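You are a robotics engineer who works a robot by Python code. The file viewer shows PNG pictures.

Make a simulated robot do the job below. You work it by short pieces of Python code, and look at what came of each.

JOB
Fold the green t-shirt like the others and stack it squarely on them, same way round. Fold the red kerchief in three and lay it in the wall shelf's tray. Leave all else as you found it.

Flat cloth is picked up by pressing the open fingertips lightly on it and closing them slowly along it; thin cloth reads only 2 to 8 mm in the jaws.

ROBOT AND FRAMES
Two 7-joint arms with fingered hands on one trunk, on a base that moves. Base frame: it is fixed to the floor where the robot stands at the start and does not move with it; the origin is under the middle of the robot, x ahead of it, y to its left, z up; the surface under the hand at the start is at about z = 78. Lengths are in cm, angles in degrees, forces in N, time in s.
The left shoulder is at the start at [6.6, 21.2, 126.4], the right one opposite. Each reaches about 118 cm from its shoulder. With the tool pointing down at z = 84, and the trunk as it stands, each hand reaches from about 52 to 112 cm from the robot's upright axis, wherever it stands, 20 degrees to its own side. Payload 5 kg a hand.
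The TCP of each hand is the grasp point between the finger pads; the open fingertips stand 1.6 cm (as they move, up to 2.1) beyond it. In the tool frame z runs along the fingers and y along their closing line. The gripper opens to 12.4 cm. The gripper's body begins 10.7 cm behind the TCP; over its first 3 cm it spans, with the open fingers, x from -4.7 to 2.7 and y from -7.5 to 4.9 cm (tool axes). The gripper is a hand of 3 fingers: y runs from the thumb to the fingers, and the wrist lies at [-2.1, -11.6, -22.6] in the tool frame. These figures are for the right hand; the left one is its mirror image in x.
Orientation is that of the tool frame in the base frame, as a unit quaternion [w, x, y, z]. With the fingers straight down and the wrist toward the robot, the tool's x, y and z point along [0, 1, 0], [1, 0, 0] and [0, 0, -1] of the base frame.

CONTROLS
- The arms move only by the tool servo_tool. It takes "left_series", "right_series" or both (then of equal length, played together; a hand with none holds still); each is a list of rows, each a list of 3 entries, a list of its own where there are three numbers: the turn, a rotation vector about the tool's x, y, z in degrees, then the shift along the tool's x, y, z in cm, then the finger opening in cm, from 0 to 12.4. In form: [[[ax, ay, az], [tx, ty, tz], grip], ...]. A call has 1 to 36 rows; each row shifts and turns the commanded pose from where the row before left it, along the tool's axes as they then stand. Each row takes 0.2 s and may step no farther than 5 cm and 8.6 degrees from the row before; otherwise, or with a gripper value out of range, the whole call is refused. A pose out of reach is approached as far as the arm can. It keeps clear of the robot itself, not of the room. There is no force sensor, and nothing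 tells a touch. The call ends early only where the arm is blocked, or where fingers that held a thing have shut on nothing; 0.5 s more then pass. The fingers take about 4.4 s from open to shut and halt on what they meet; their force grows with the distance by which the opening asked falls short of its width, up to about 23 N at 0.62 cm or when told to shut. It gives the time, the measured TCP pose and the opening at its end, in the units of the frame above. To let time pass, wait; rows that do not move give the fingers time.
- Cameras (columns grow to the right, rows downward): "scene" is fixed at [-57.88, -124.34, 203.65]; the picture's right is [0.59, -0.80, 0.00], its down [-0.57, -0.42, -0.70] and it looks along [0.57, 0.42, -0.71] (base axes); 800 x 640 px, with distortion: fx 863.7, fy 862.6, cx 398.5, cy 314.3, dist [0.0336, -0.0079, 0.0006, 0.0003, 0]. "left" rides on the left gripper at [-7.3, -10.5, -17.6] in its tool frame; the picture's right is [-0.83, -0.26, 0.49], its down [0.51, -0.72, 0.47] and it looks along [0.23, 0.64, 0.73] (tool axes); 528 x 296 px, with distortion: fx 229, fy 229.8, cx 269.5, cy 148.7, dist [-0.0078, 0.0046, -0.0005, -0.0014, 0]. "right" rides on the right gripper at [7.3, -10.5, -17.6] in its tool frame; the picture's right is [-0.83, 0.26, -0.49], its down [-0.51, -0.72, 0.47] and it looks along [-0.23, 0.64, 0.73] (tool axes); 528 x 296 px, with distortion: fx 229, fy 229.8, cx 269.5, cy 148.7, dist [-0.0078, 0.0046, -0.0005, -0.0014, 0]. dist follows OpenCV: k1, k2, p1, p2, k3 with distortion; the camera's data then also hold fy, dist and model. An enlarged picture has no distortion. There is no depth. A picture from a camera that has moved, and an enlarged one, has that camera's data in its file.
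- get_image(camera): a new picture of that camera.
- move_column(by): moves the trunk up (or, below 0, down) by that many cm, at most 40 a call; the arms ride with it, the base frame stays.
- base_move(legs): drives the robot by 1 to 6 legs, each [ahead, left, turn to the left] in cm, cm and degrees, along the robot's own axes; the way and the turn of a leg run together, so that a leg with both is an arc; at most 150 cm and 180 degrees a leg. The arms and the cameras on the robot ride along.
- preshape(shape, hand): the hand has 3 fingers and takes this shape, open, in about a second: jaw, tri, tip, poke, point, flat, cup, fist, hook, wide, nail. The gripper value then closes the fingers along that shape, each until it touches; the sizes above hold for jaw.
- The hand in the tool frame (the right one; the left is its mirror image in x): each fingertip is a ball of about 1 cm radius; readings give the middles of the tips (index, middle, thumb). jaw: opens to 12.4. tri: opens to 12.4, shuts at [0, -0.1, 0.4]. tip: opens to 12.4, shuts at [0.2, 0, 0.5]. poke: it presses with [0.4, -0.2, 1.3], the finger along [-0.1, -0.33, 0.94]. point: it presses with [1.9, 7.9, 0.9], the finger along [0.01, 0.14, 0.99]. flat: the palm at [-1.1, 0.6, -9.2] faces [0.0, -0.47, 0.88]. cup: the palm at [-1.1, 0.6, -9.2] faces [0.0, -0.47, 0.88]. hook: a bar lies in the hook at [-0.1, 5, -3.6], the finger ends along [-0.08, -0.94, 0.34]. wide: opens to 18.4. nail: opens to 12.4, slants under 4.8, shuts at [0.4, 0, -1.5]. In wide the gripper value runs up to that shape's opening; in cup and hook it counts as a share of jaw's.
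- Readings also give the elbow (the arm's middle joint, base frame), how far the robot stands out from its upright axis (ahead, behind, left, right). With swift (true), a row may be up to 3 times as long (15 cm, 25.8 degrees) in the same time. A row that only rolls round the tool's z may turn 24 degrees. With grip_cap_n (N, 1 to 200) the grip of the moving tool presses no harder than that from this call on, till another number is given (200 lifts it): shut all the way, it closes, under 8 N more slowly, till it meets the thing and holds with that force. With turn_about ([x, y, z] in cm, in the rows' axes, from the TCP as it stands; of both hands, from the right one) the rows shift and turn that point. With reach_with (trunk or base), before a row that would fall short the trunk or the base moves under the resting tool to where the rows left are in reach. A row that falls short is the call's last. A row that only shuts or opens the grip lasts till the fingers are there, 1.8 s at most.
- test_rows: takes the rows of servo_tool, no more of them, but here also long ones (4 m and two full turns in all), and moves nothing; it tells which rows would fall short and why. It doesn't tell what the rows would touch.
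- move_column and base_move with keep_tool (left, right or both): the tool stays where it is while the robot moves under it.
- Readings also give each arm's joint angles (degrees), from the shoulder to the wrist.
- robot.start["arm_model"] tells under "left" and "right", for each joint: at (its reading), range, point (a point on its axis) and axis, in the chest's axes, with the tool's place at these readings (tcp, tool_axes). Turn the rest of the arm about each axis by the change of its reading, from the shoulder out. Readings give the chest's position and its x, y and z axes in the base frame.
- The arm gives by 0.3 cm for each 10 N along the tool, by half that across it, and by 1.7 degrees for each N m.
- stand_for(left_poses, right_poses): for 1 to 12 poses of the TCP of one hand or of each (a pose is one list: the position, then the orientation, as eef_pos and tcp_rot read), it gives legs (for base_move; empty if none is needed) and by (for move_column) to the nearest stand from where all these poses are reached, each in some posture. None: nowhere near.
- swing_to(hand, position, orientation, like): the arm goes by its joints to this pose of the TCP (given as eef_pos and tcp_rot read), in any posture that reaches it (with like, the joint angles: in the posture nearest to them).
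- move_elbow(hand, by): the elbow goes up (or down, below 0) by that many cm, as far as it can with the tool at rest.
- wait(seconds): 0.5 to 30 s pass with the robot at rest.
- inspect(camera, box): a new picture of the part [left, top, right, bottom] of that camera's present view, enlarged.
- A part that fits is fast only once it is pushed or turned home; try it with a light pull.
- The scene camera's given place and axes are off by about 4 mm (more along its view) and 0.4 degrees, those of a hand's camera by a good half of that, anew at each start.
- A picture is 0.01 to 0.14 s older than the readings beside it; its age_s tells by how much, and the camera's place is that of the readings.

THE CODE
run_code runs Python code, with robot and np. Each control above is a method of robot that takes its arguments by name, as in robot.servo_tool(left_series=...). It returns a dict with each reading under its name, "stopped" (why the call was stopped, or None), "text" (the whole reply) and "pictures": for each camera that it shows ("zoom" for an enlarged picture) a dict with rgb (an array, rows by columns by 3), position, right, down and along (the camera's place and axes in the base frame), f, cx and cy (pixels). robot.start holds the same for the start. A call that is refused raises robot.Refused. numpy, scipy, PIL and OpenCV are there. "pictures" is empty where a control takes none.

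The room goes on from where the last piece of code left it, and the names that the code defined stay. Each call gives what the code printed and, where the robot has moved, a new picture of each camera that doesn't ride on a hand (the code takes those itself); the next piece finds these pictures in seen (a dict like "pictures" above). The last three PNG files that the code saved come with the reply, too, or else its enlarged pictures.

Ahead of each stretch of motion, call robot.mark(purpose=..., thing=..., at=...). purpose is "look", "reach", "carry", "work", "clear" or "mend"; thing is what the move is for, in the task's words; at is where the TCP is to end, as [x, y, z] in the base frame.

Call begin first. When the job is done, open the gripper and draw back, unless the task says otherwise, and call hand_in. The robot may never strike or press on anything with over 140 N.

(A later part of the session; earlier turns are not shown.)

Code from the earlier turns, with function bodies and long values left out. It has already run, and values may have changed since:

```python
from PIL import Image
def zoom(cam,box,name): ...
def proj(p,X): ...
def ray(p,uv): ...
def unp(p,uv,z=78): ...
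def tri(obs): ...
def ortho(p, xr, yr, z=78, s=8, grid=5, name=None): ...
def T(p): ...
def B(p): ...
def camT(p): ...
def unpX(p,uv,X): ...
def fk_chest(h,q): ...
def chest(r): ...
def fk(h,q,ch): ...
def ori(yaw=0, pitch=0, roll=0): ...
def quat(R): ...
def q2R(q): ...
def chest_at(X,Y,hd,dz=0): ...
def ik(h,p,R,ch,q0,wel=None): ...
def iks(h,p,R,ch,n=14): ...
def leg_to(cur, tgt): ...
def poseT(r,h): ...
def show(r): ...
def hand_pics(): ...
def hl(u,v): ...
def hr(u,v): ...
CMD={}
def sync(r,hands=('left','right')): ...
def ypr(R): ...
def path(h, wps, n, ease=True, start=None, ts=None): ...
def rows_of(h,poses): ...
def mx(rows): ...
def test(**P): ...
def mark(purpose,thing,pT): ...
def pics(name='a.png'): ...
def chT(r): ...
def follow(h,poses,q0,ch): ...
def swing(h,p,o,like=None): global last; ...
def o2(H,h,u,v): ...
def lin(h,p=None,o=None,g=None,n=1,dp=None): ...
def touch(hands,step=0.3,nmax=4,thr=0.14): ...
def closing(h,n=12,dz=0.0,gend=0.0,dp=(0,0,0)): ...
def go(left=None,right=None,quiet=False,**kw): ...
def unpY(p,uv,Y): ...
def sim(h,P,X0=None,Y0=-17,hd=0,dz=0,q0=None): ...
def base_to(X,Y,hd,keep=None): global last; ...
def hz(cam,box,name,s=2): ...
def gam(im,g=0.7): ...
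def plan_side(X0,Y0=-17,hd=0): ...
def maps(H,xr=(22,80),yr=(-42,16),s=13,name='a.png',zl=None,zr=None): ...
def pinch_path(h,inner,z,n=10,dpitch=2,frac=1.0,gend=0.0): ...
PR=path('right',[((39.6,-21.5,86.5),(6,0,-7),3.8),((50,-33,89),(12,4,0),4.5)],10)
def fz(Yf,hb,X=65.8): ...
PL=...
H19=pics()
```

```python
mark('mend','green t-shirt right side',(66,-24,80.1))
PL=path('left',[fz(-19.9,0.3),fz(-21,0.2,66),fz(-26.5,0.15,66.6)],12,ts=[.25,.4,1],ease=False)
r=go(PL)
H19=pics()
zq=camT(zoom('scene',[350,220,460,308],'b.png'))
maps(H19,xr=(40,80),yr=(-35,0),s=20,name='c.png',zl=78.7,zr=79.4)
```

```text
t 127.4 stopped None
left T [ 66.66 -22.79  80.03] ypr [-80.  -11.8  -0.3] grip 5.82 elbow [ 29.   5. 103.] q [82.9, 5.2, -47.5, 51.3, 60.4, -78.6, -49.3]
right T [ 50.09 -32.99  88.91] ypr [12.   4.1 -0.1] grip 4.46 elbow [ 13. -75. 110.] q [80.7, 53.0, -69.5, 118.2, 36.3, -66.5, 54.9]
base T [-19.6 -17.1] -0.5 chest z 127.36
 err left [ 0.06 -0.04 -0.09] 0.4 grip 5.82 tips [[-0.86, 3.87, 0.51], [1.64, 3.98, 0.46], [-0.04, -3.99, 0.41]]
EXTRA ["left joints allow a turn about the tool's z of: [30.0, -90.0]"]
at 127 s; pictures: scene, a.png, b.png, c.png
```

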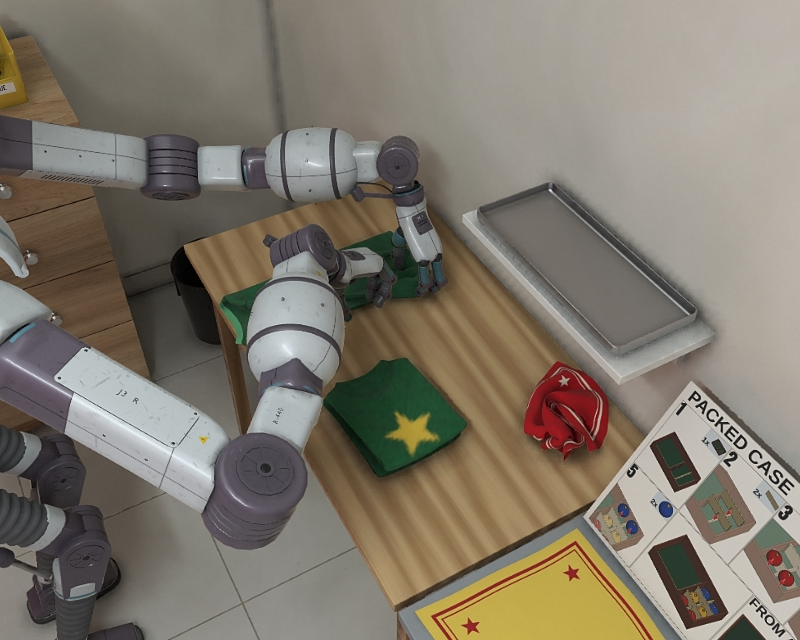

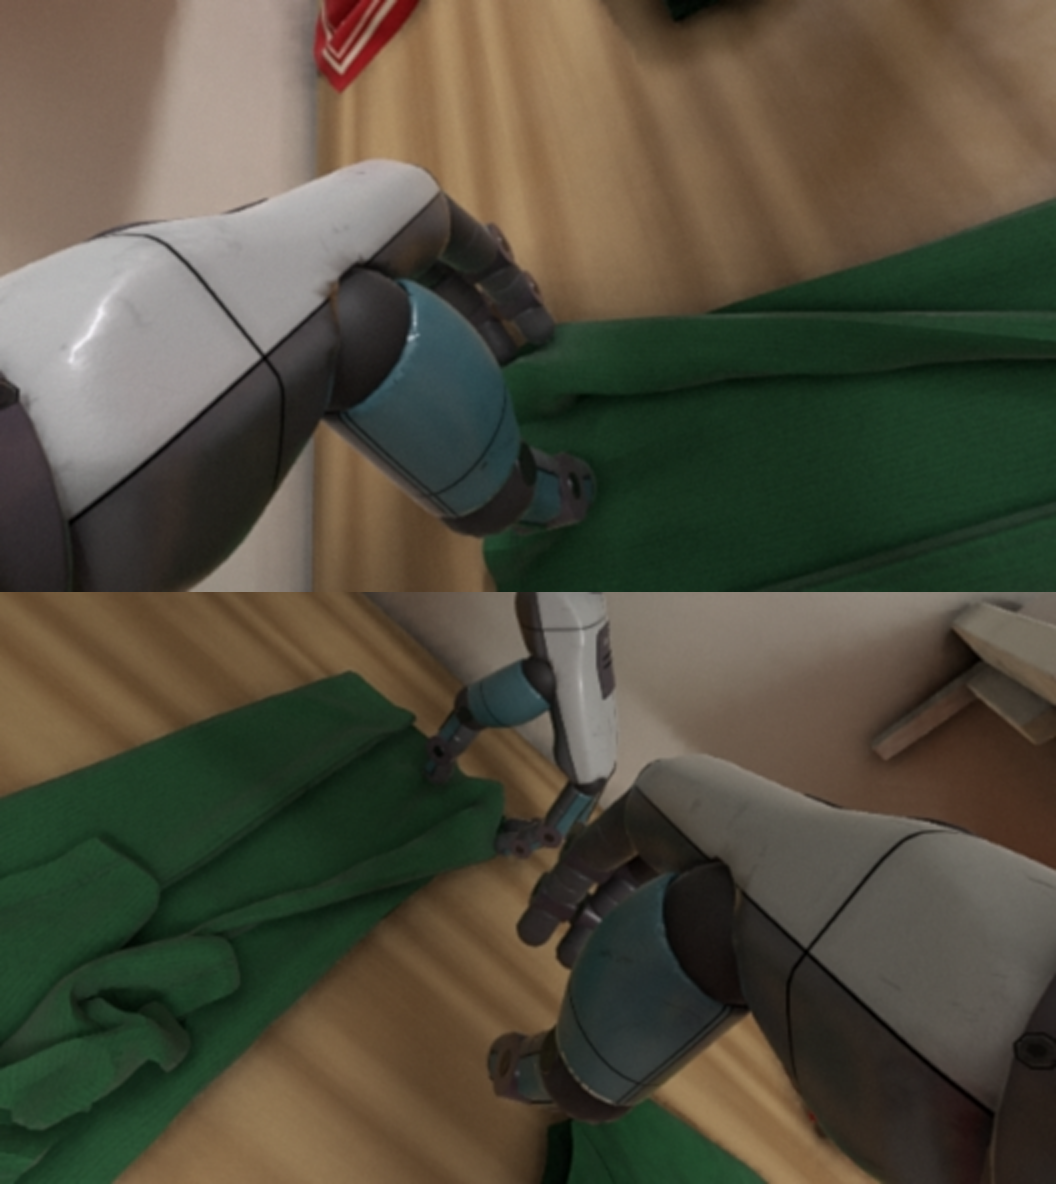

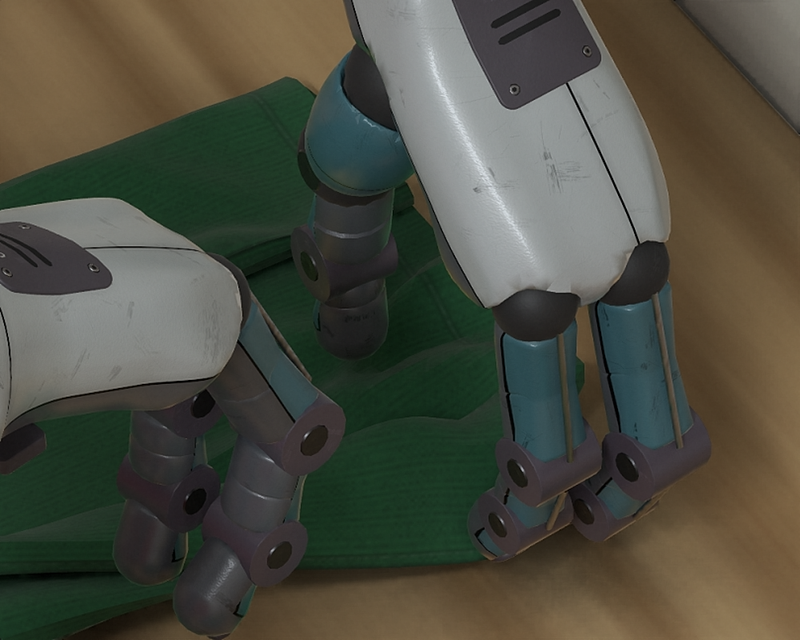

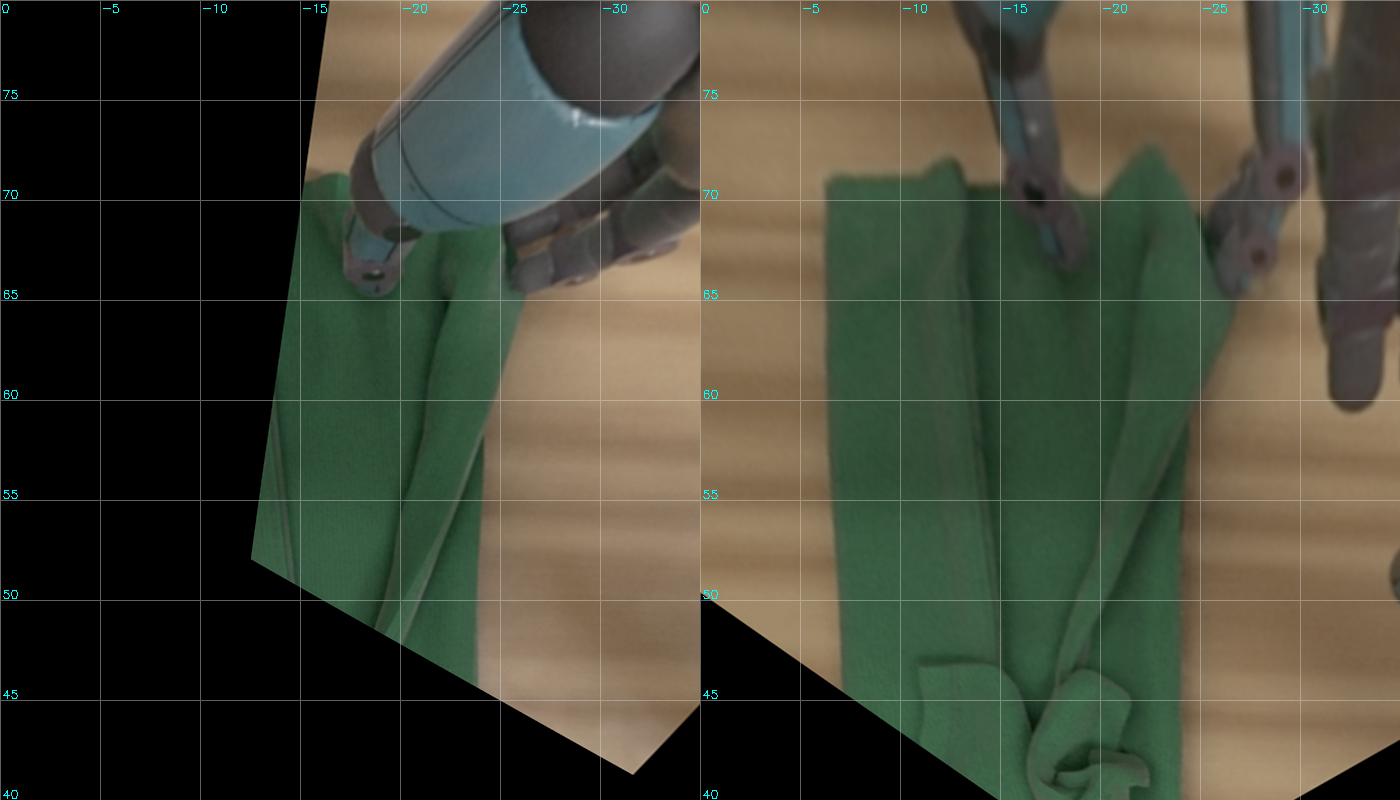

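```python
PL=path('left',[fz(-27.2,3.6,66.2),fz(-25,4.2,56),fz(-23.3,3.0,50),fz(-23,1.2,49.3),fz(-19.3,1.2,51),fz(-18.6,1.25,56)],26,ts=[.15,.4,.55,.68,.85,1],ease=False)
t=test(left=PL)
PR=path('right',[((47,-38,91),(14,4,0),4.5)],26)
r=go(PL,PR)
H19=pics()
maps(H19,xr=(40,80),yr=(-35,0),s=20,name='c.png',zl=78.7,zr=79.4)
```

```text
{'left_series': (26, (np.float64(2.07), np.float64(0.0)))}
every row is in reach
left fingertips at the last pose, as now bent (base frame): [[43.2, -39.9, 79.8], [45.6, -40.6, 79.8], [46.0, -32.7, 81.6]]
t 133.1 stopped None
left T [ 56.11 -14.79  81.07] ypr [-80.  -12.1  -0.4] grip 5.86 elbow [22. 18. 97.] q [72.0, 20.4, -46.1, 81.6, 61.6, -84.8, -38.8]
right T [ 47.11 -38.    90.81] ypr [14.1  4.2 -0. ] grip 4.46 elbow [  8. -79. 113.] q [80.5, 61.3, -68.7, 122.7, 40.7, -62.2, 51.5]
base T [-19.6 -17.1] -0.5 chest z 127.43
 err left [ 0.11  0.06 -0.15] 0.37 grip 5.86 tips [[-0.79, 3.97, 0.56], [1.64, 3.98, 0.46], [-0.04, -3.99, 0.41]]
 err right [ 0.11  0.   -0.19] 0.17 grip 4.46 tips [[0.93, 3.1, 0.48], [-1.56, 3.29, 0.57], [0.03, -3.34, 0.3]]
EXTRA ["left joints allow a turn about the tool's z of: [140.0, -160.0]", "right joints allow a turn about the tool's z of: [120.0, -220.0]"]
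at 133 s; pictures: scene, a.png, c.png
```

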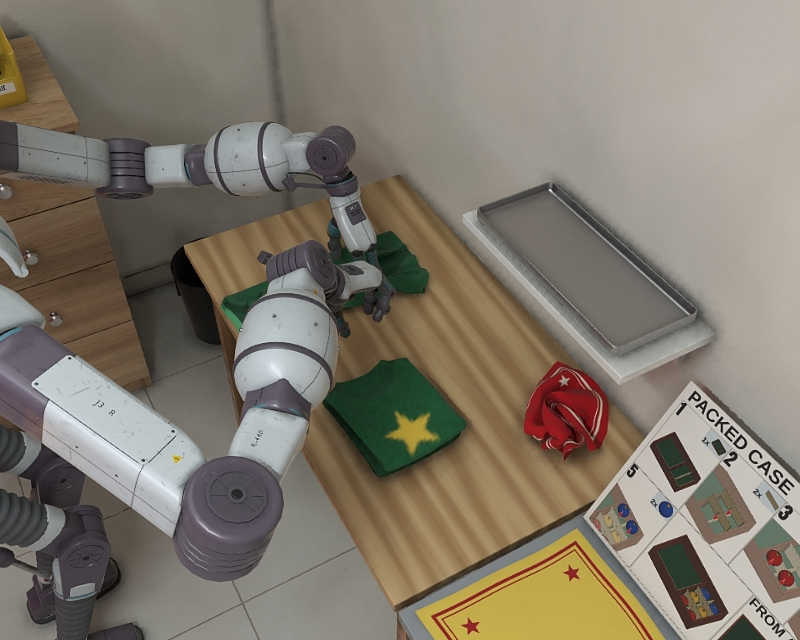

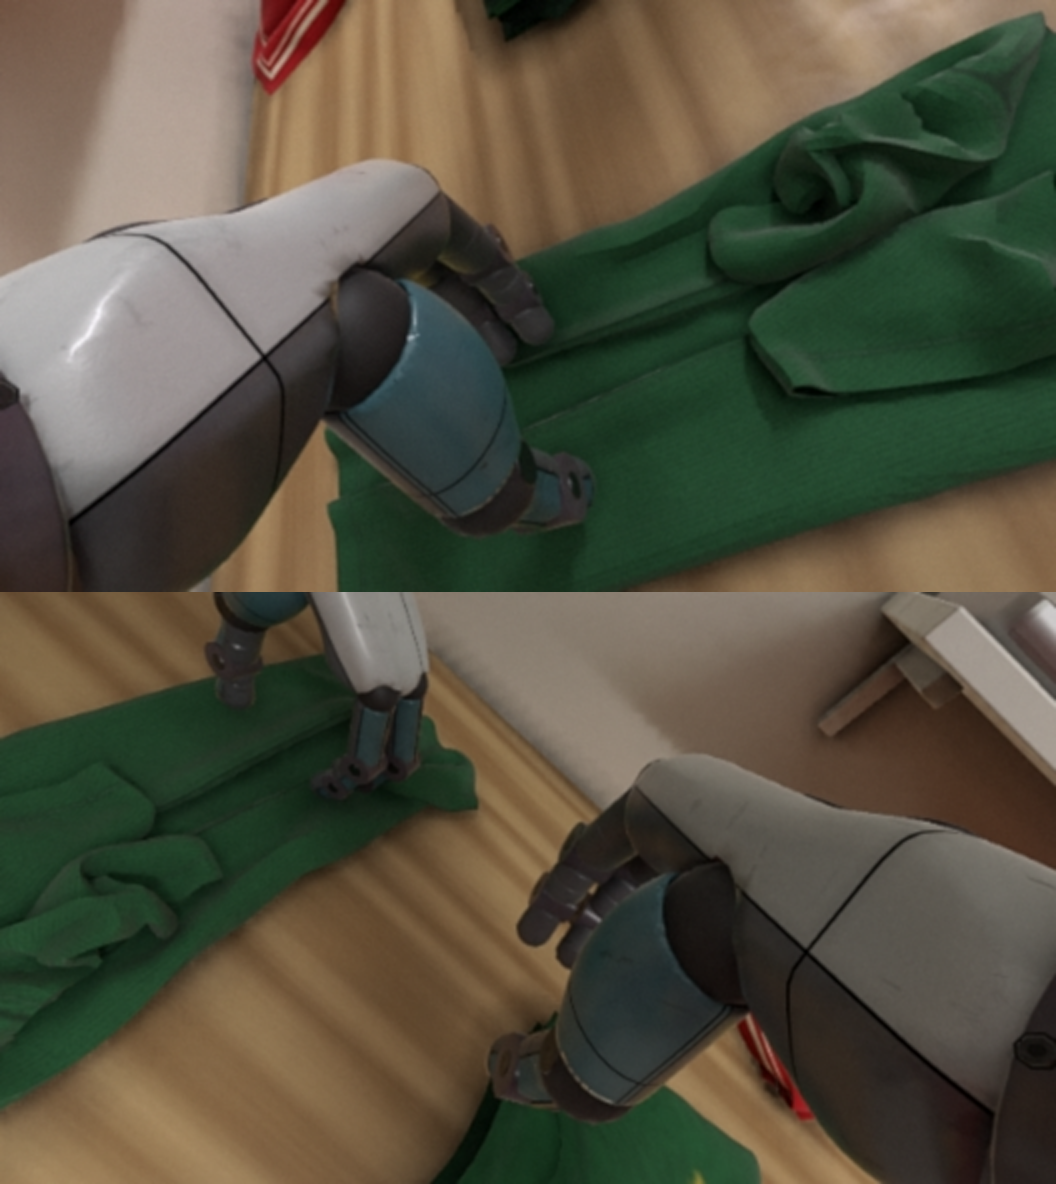

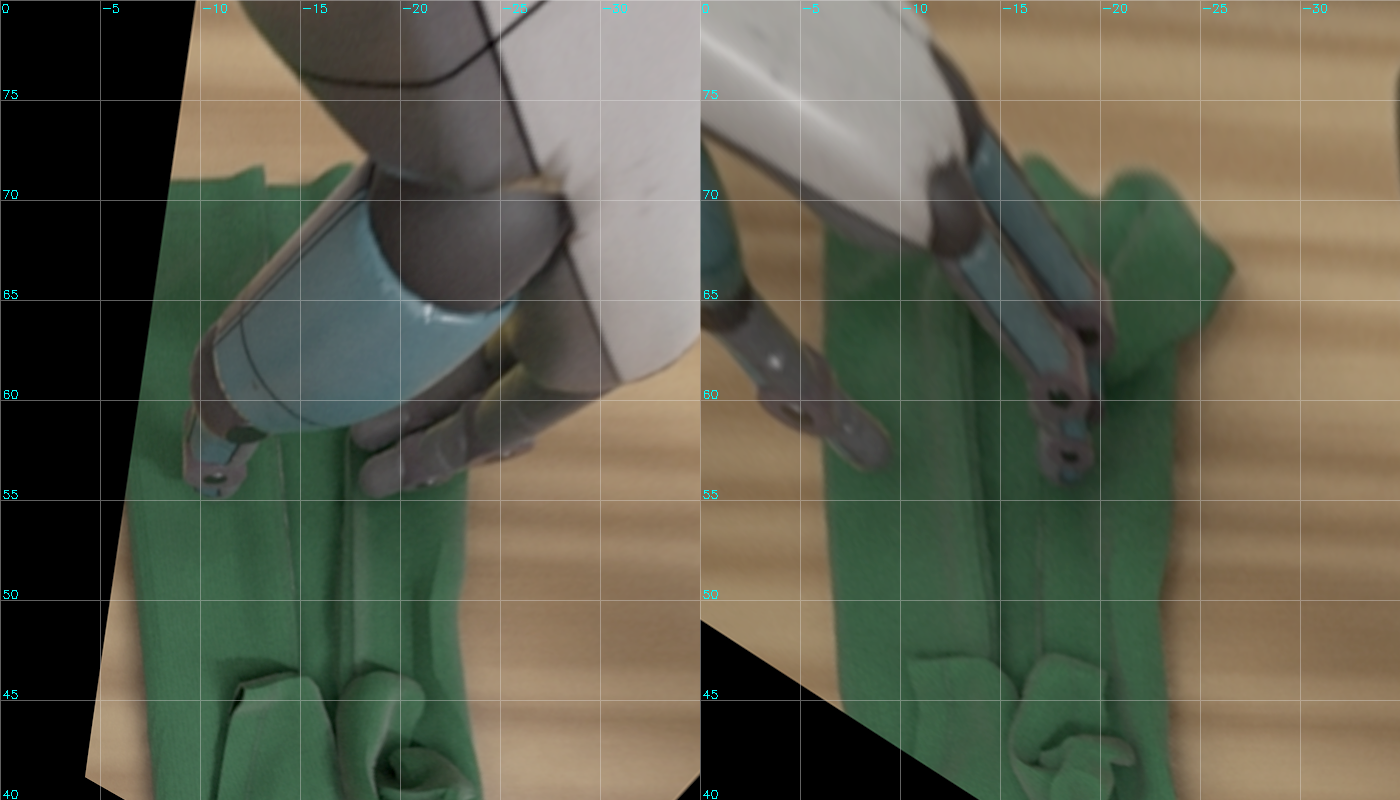

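```python
PL=path('left',[fz(-18.6,1.45,59),fz(-18.3,1.5,66),fz(-17.3,1.5,71),fz(-15.5,5,72)],16,ts=[.2,.55,.8,1],ease=False)
t=test(left=PL)
r=go(PL)
H19=pics()
zq=camT(zoom('scene',[350,220,460,308],'b.png'))
maps(H19,xr=(30,80),yr=(-35,0),s=20,name='c.png',zl=78.7,zr=79.4)
```

```text
{'left_series': (16, (np.float64(1.7), np.float64(0.0)))}
every row is in reach
left fingertips at the last pose, as now bent (base frame): [[59.1, -43.7, 83.5], [61.4, -44.4, 83.5], [61.8, -36.5, 85.3]]
t 136.8 stopped None
left T [ 72.  -11.7  84.8] ypr [-79.9 -12.   -0.2] grip 5.84 elbow [ 31.   9. 108.] q [88.8, 8.9, -43.8, 42.5, 63.8, -82.3, -59.6]
right T [ 47.06 -37.94  90.85] ypr [14.1  4.2 -0. ] grip 4.46 elbow [  8. -79. 113.] q [80.5, 61.3, -68.7, 122.8, 40.7, -62.2, 51.5]
base T [-19.6 -17. ] -0.5 chest z 127.44
 err left [ 0.    0.05 -0.17] 0.25 grip 5.84 tips [[-0.88, 3.86, 0.52], [1.64, 3.98, 0.46], [-0.04, -3.99, 0.41]]
EXTRA ["left joints allow a turn about the tool's z of: [10.0, -170.0]"]
at 137 s; pictures: scene, a.png, b.png, c.png
```

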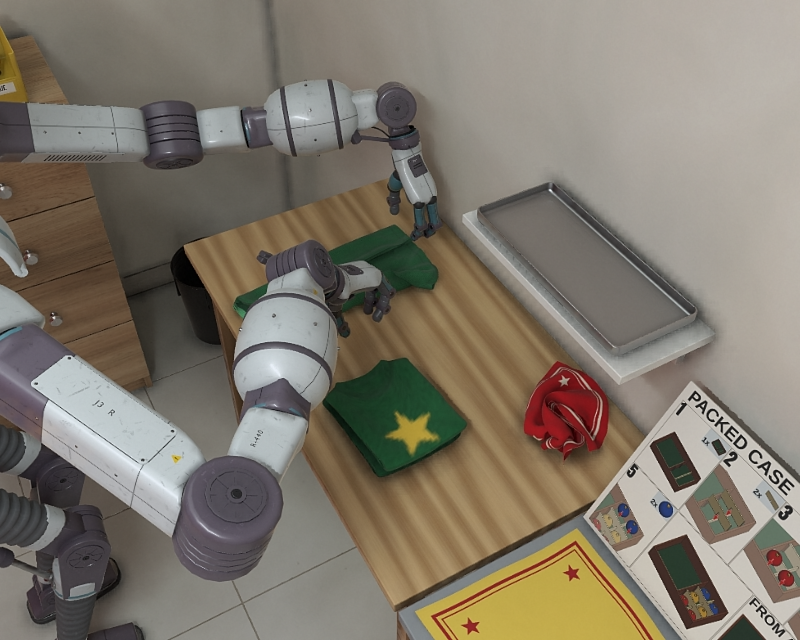

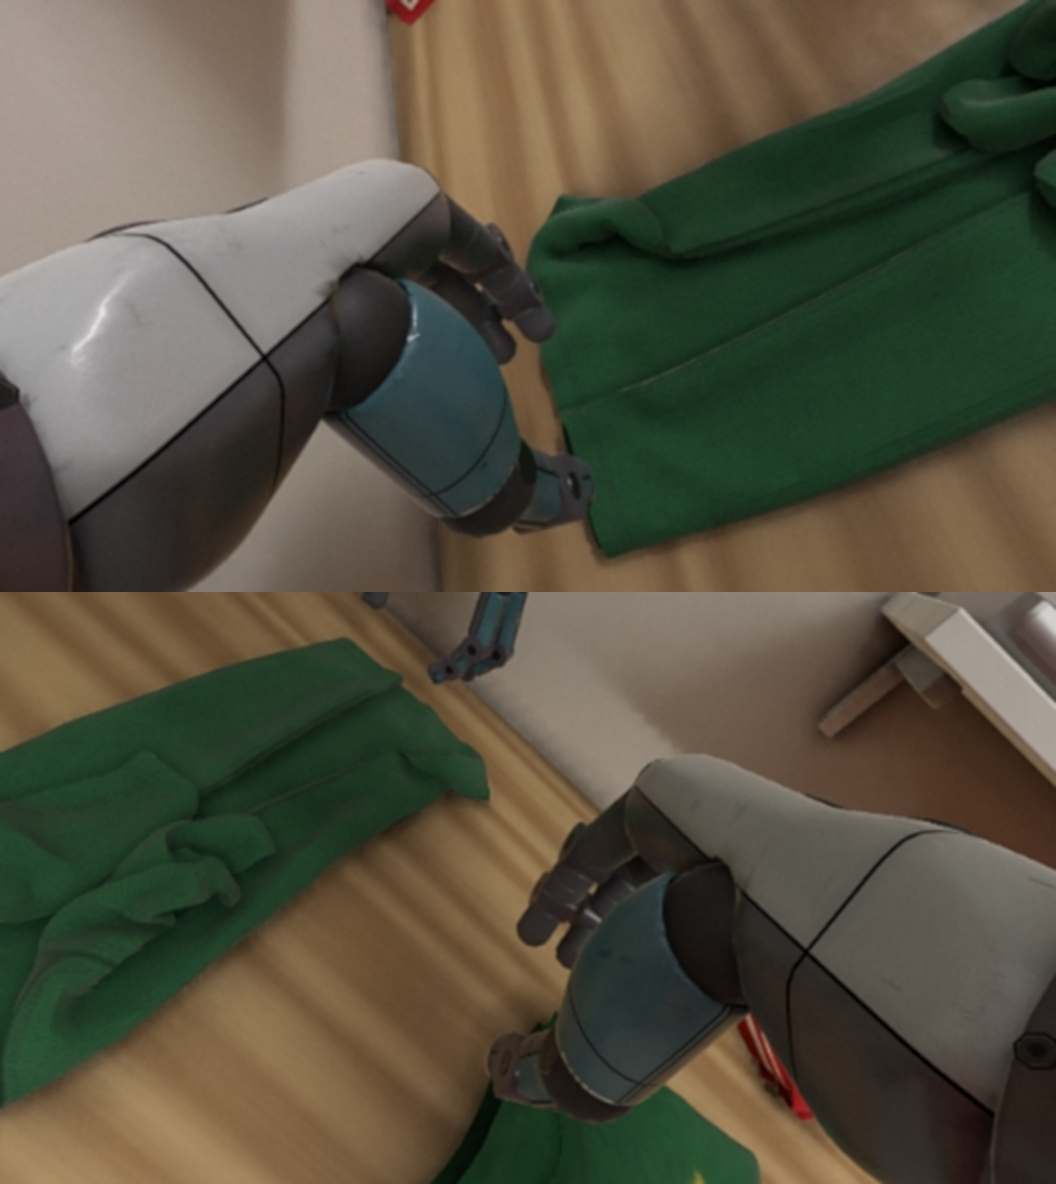

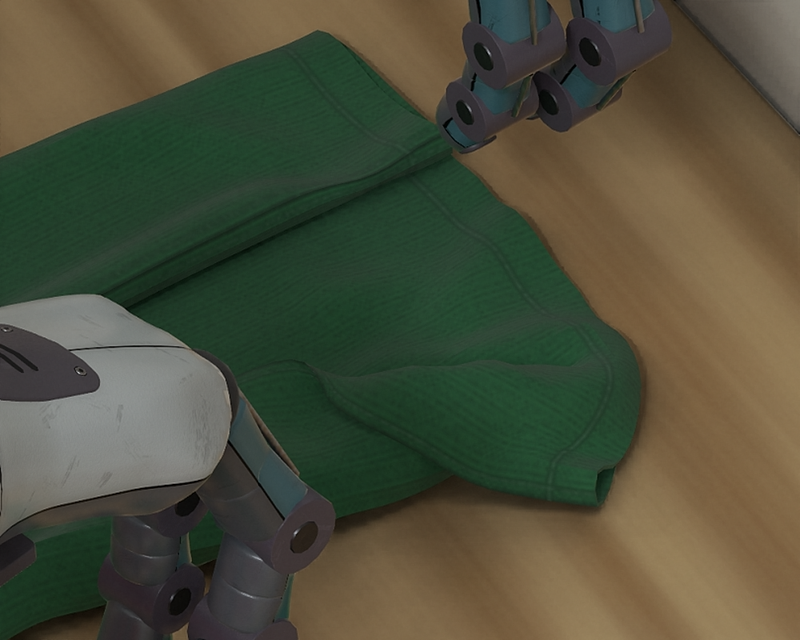

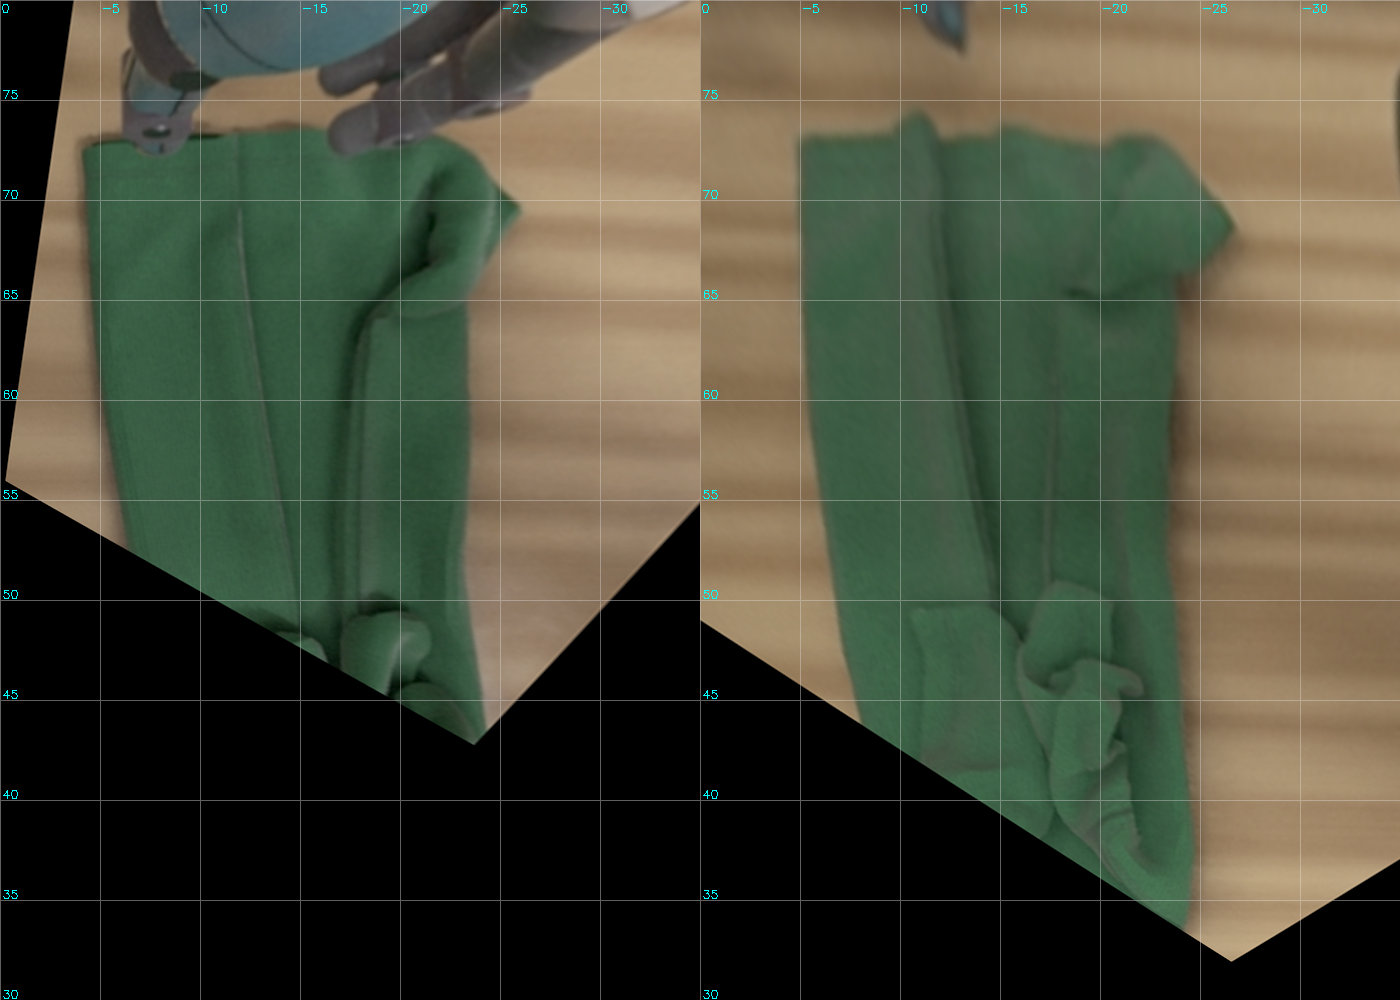

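```python
mark('mend','green t-shirt right side',(68.8,-25.6,80))
PL=path('left',[((69,-1,87),(-55,-4),4.5)],16)
PR=path('right',[((62,-29,87.5),(12,2),4.5),((68.4,-25.8,83.5),(10,2),4.5),((68.6,-25.7,80.1),(10,2),4.5)],16)
t=test(left=PL,right=PR)
r=go(PL,PR)
H20=pics()
zq=camT(zoom('scene',[380,240,470,312],'b.png'))
maps(H20,xr=(30,80),yr=(-35,0),s=20,name='c.png',zl=78.7,zr=79.4)
```

```text
{'left_series': (16, (np.float64(0.93), np.float64(2.15))), 'right_series': (16, (np.float64(2.65), np.float64(0.71)))}
every row is in reach
left fingertips at the last pose, as now bent (base frame): [[62.4, -33.3, 86.1], [64.8, -32.9, 86.1], [61.8, -25.4, 86.8]]
right fingertips at the last pose, as now bent (base frame): [[55.3, -51.5, 79.6], [54.7, -53.9, 79.6], [48.8, -50.8, 79.6]]
t 140.5 stopped None
left T [69.09 -0.93 86.9 ] ypr [-55.2  -3.9  -0.2] grip 4.59 elbow [ 24.  22. 102.] q [77.3, 24.9, -36.5, 68.5, 62.7, -76.6, -33.6]
right T [ 68.65 -25.63  79.96] ypr [10.1  2.2  0.2] grip 4.46 elbow [ 24. -60. 106.] q [84.6, 30.3, -72.3, 80.7, 37.8, -56.8, 45.2]
base T [-19.6 -17.1] -0.5 chest z 127.37
 err left [ 0.09  0.07 -0.1 ] 0.33 grip 4.59 tips [[-0.85, 3.25, 0.46], [1.49, 3.26, 0.5], [-0.01, -3.34, 0.3]]
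 err right [ 0.05  0.07 -0.14] 0.28 grip 4.46 tips [[0.93, 3.1, 0.48], [-1.56, 3.29, 0.57], [0.03, -3.34, 0.3]]
EXTRA ["left joints allow a turn about the tool's z of: [60.0, -130.0]", "right joints allow a turn about the tool's z of: [130.0, -110.0]"]
at 140 s; pictures: scene, a.png, b.png, c.png
```

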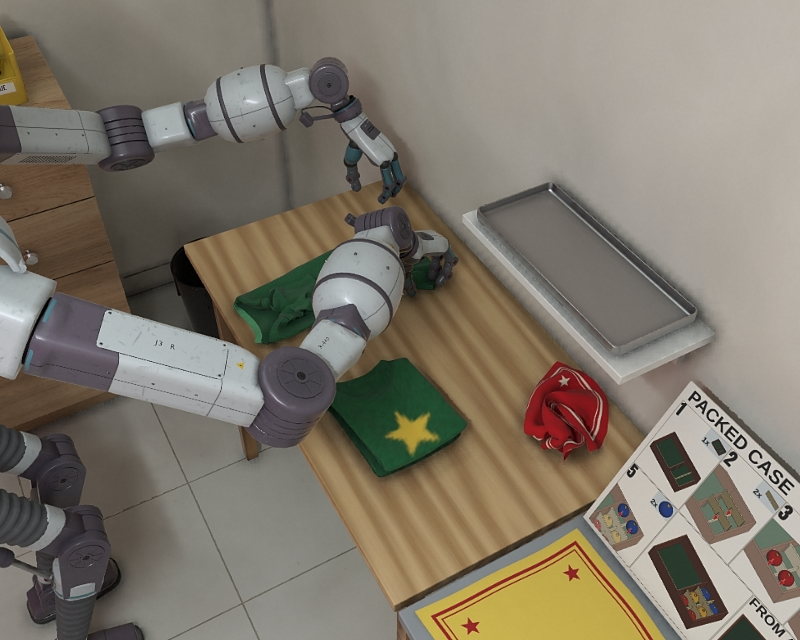

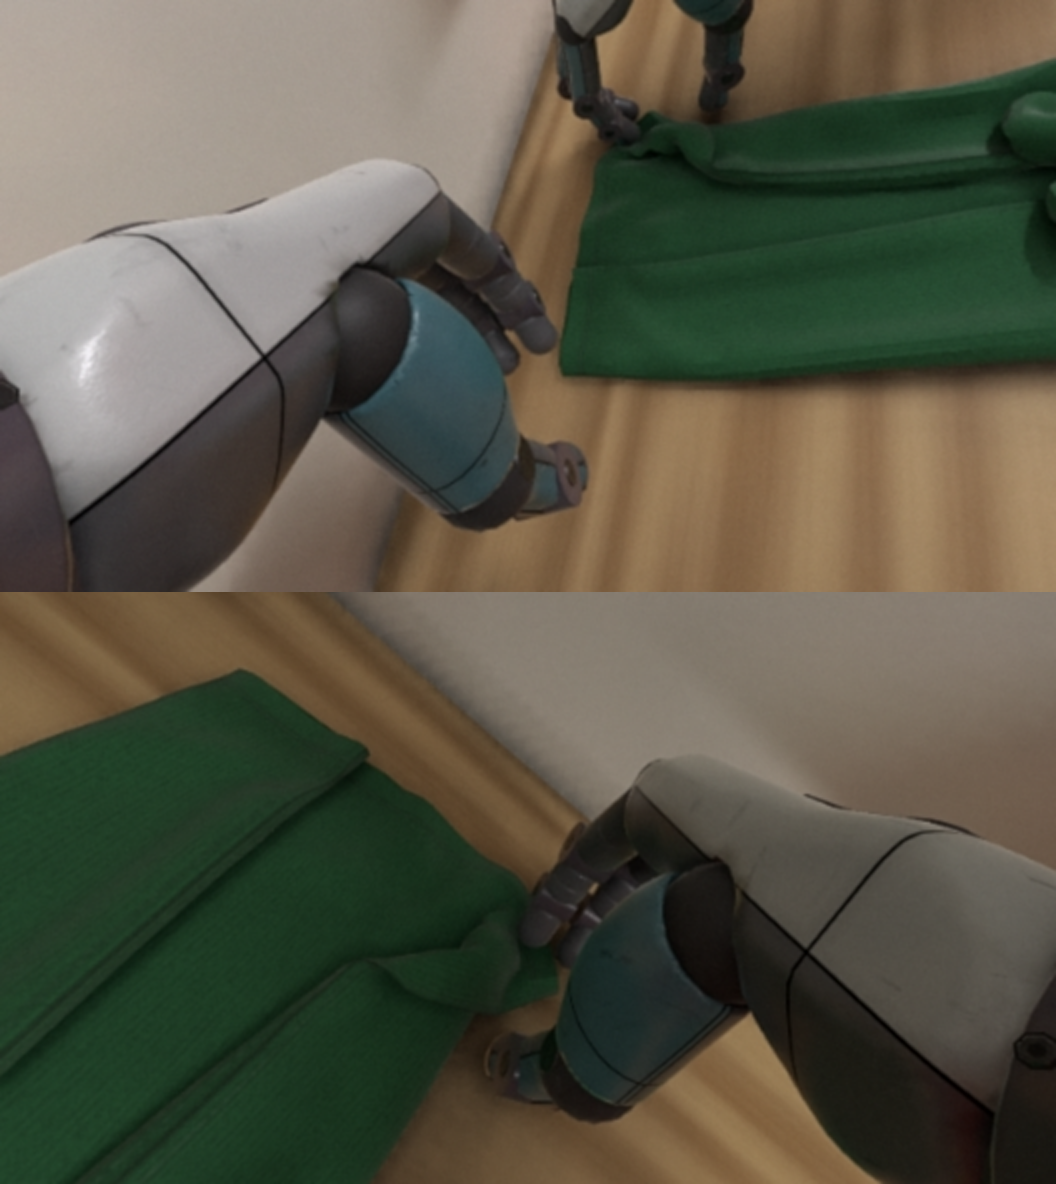

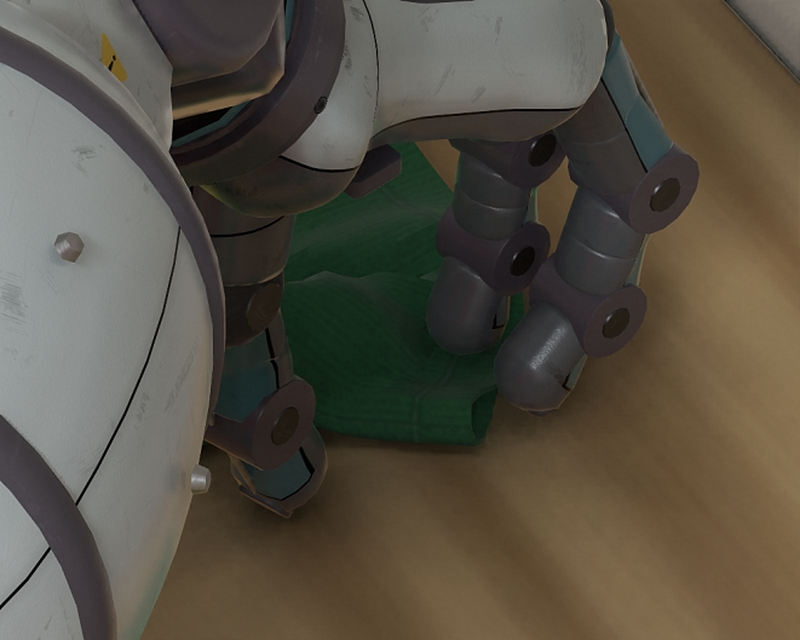

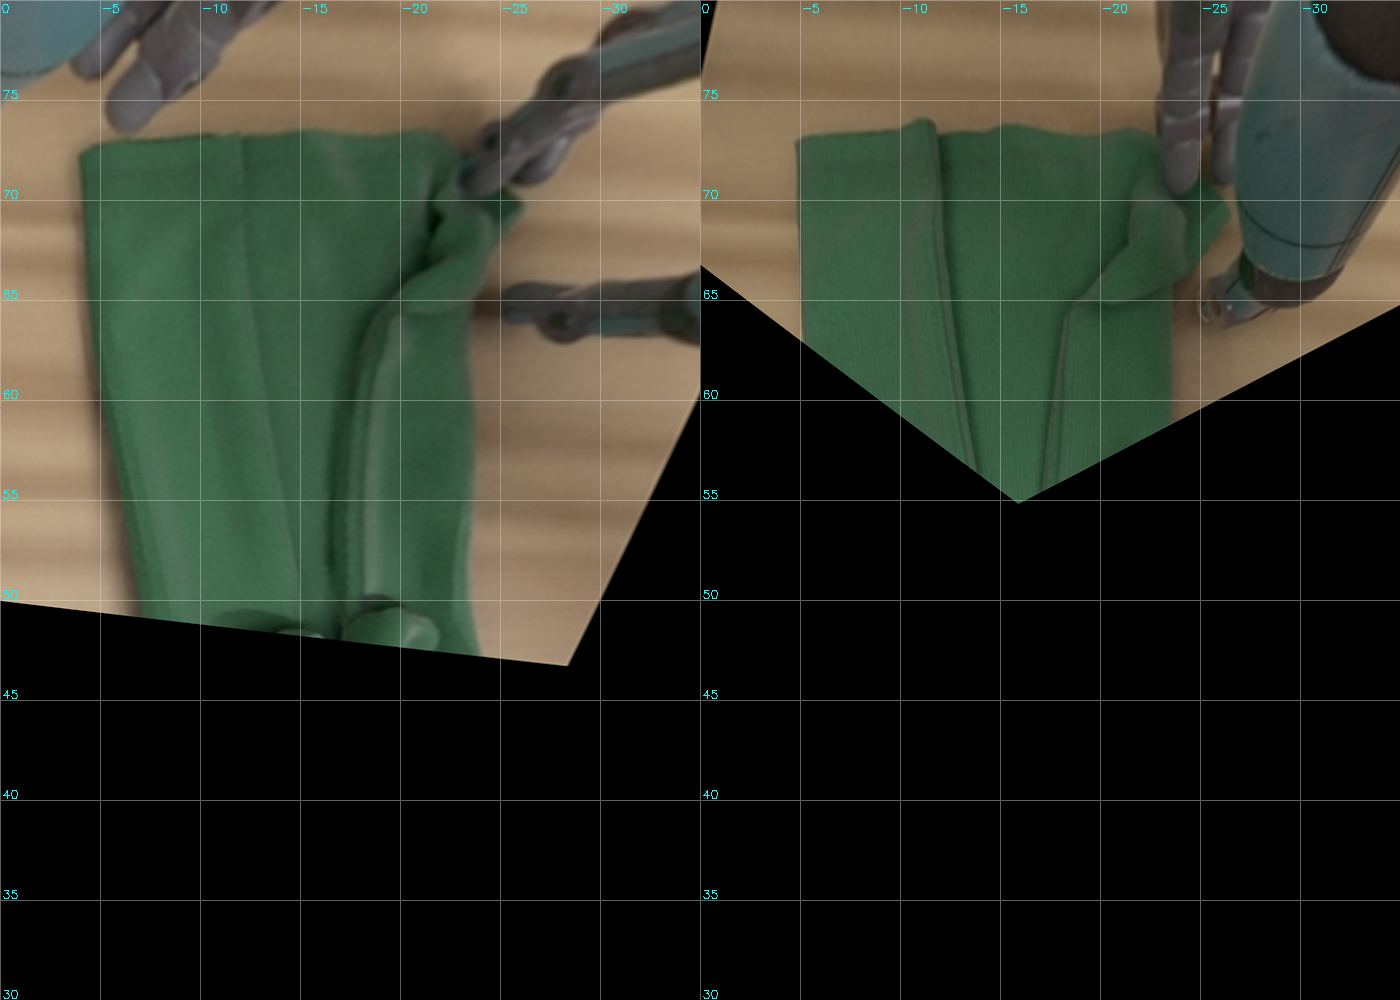

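```python
PR=path('right',[((69.2,-25.2,79.95),(4,2),3.0),((70.3,-25.1,79.95),(3,2),0)],10,ts=[.35,1],ease=False); PR+=[dict(PR[-1])]*2
r=go(right=PR,quiet=True)
PR=path('right',[((70.6,-24.6,82.4),(3,2,-3),0),((71.0,-21.6,83.6),(4,2,-12),0),((71.6,-18.6,82.0),(5,2,-22),0)],11,ts=[.33,.66,1])
t=test(right=PR)
r=go(right=PR)
H20=pics()
zq=camT(zoom('scene',[360,220,460,300],'b.png'))
maps(H20,xr=(45,80),yr=(-35,0),s=20,name='c.png',zl=78.7,zr=79.4)
```

```text
err right [ 0.02  0.05 -0.1 ] 0.34 grip 0.42 tips [[0.89, 0.86, 0.42], [-1.62, 0.67, 0.14], [-0.16, -0.02, 0.05]]
EXTRA ["right joints allow a turn about the tool's z of: [110.0, -100.0]"]
{'right_series': (11, (np.float64(1.36), np.float64(3.63)))}
every row is in reach
right fingertips at the last pose, as now bent (base frame): [[58.7, -46.0, 81.2], [57.8, -48.0, 82.3], [57.5, -46.4, 81.9]]
t 146.2 stopped stopped in row 11 (right hand): the held thing left the tool; the commanded pose is now the measured one
left T [69.09 -0.96 86.9 ] ypr [-55.2  -4.   -0.2] grip 4.59 elbow [ 24.  22. 102.] q [77.3, 24.9, -36.5, 68.4, 62.7, -76.7, -33.6]
right T [ 71.63 -18.51  81.9 ] ypr [  5.2   1.9 -21.6] grip 0.0 elbow [ 30. -47. 108.] q [91.5, 14.2, -80.5, 69.2, 24.5, -74.8, 48.7]
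base T [-19.6 -17.1] -0.5 chest z 127.39
 err right [ 0.03  0.09 -0.1 ] 0.45 grip 0.0 tips [[0.92, 0.51, 0.47], [-1.48, 0.51, 0.41], [0.02, -0.78, 0.38]]
EXTRA ["right joints allow a turn about the tool's z of: [60.0, -90.0]", 'stopped in row 11 (right hand): the held thing left the tool; the commanded pose is now the measured one']
STOPPED: stopped in row 11 (right hand): the held thing left the tool; the commanded pose is now the measured one
at 146 s; pictures: scene, a.png, b.png, c.png
```

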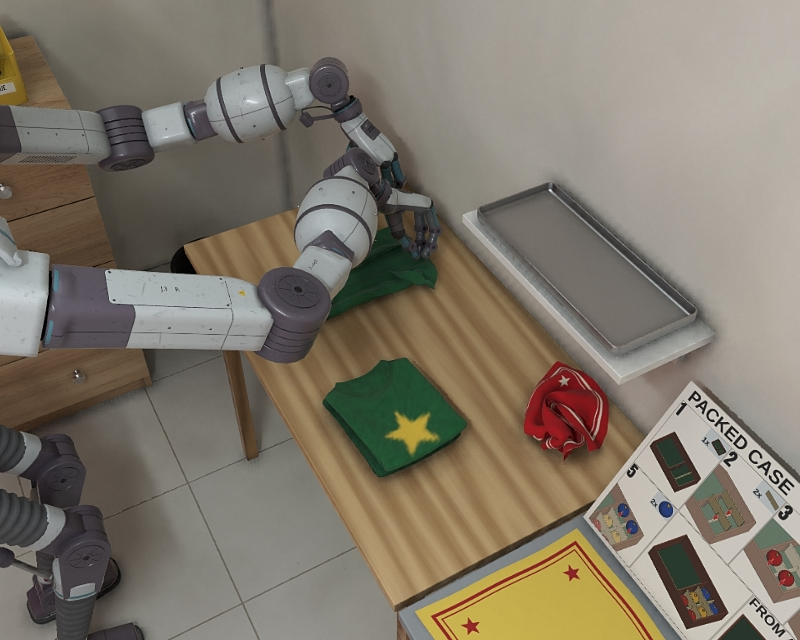

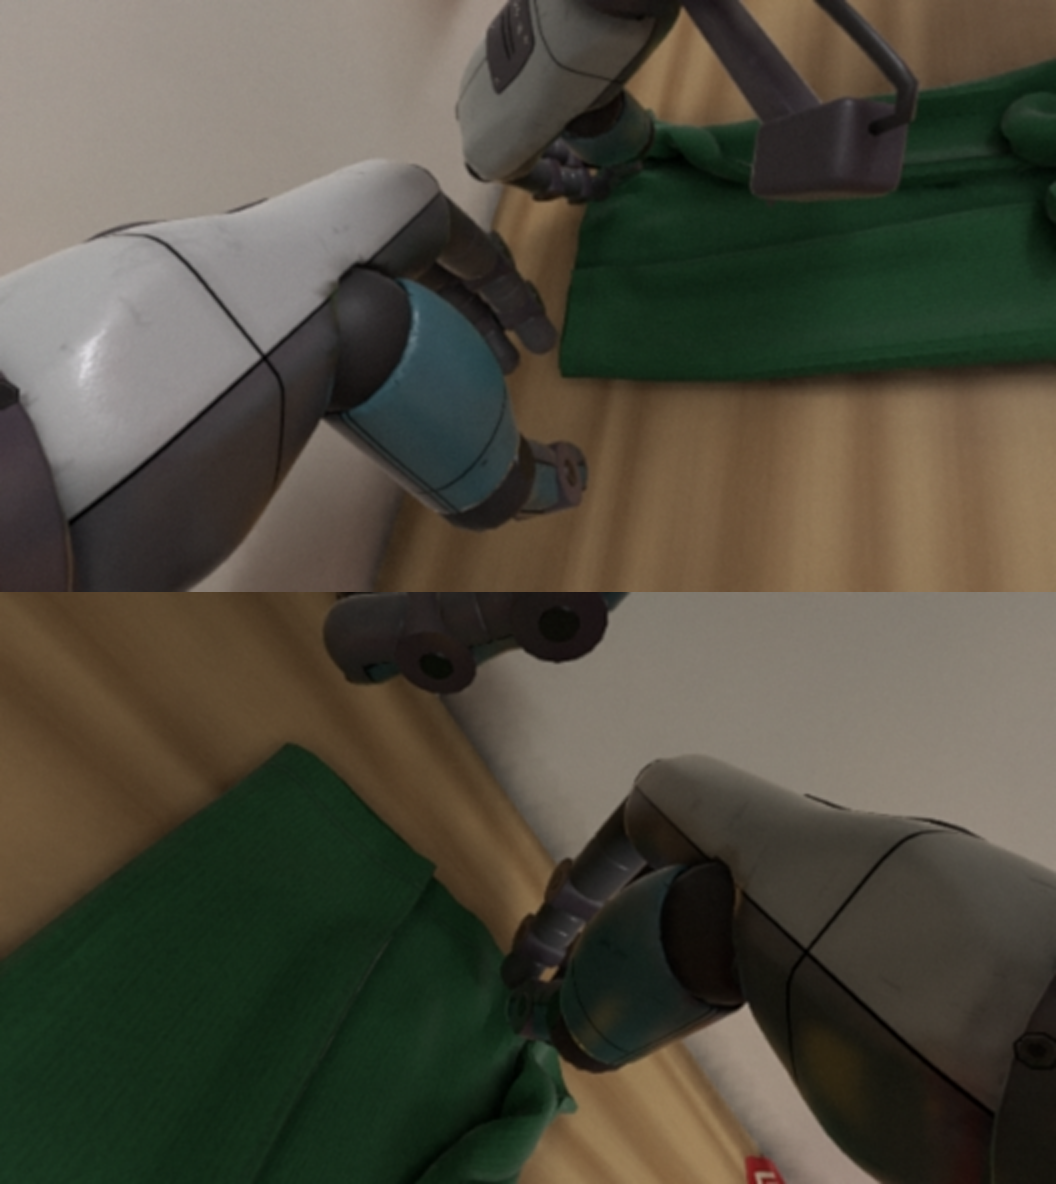

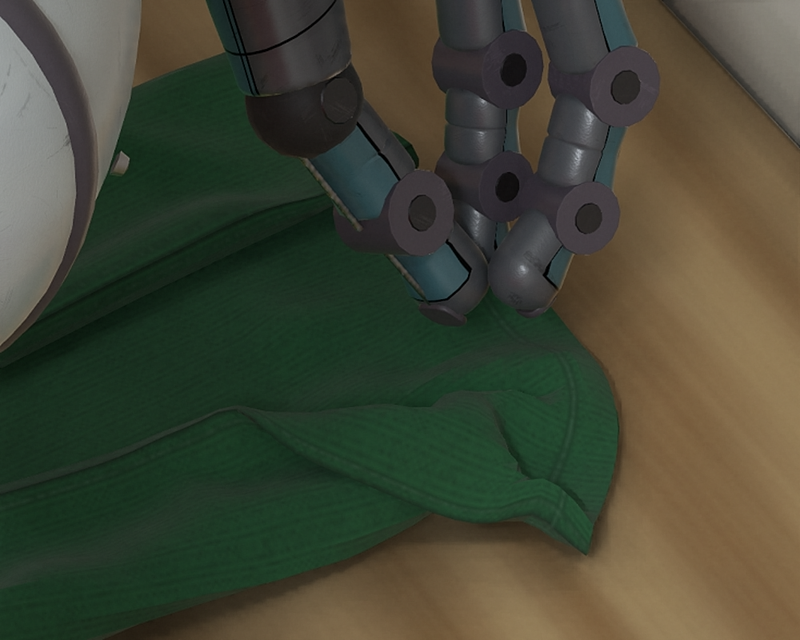

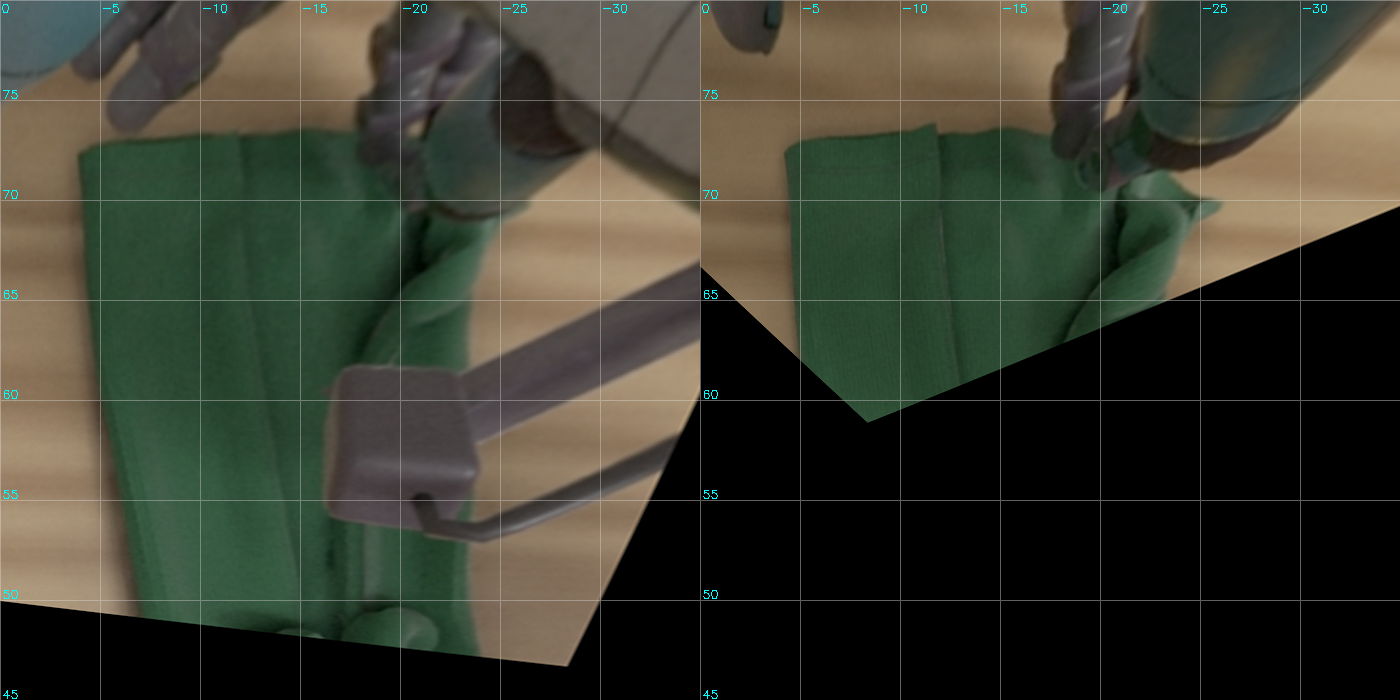

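```python
CMD['right']['g']=0
mark('reach','green t-shirt hem',(70.2,-23,82.5))
PL=path('left',[((69.6,-2.5,86.5),(-60,2),3.9),((70,-6.2,82.3),(-65,6),3.7)],16,ts=[.55,1])
PR=path('right',[((70.8,-23,84.8),(30,4,-6),2.5),((70.2,-23.2,83),(65,6,0),5)],16,ts=[.5,1])
t=test(left=PL,right=PR)
if 'every row is in reach' in t['text']:
    r=go(PL,PR)
    H21=pics()
    zq=camT(zoom('scene',[210,200,460,400],'b.png'))
    Image.fromarray(gam(ortho(zq,(24,78),(-36,2),z=78.8,s=18))).save('c.png')
```

```text
{'left_series': (16, (np.float64(0.94), np.float64(1.15))), 'right_series': (16, (np.float64(0.89), np.float64(5.32)))}
every row is in reach
left fingertips at the last pose, as now bent (base frame): [[60.5, -37.7, 82.0], [62.8, -37.7, 82.0], [61.3, -31.1, 81.5]]
right fingertips at the last pose, as now bent (base frame): [[54.4, -48.9, 82.6], [55.8, -50.8, 82.6], [53.9, -50.5, 82.6]]
t 149.9 stopped None
left T [70.   -6.2  82.26] ypr [-65.2   6.1  -0. ] grip 3.76 elbow [24. 19. 99.] q [74.3, 20.4, -33.5, 62.0, 70.5, -70.2, -50.7]
right T [ 70.19 -23.16  83.06] ypr [64.9  6.3 -0.2] grip 4.77 elbow [ 27. -57. 108.] q [88.9, 26.5, -68.7, 62.0, 93.9, -52.1, -44.2]
base T [-19.6 -17.1] -0.5 chest z 127.34
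 err left [ 0.   -0.   -0.04] 0.25 grip 3.76 tips [[-0.82, 2.96, 0.45], [1.46, 2.95, 0.46], [0.04, -2.96, 0.41]]
 err right [-0.01  0.04  0.06] 0.31 grip 4.77 tips [[0.83, 3.39, 0.47], [-1.67, 3.49, 0.48], [-0.01, -3.51, 0.3]]
EXTRA ["left joints allow a turn about the tool's z of: [50.0, -190.0]", "right joints allow a turn about the tool's z of: [180.0, -50.0]"]
at 150 s; pictures: scene, a.png, b.png, c.png
```

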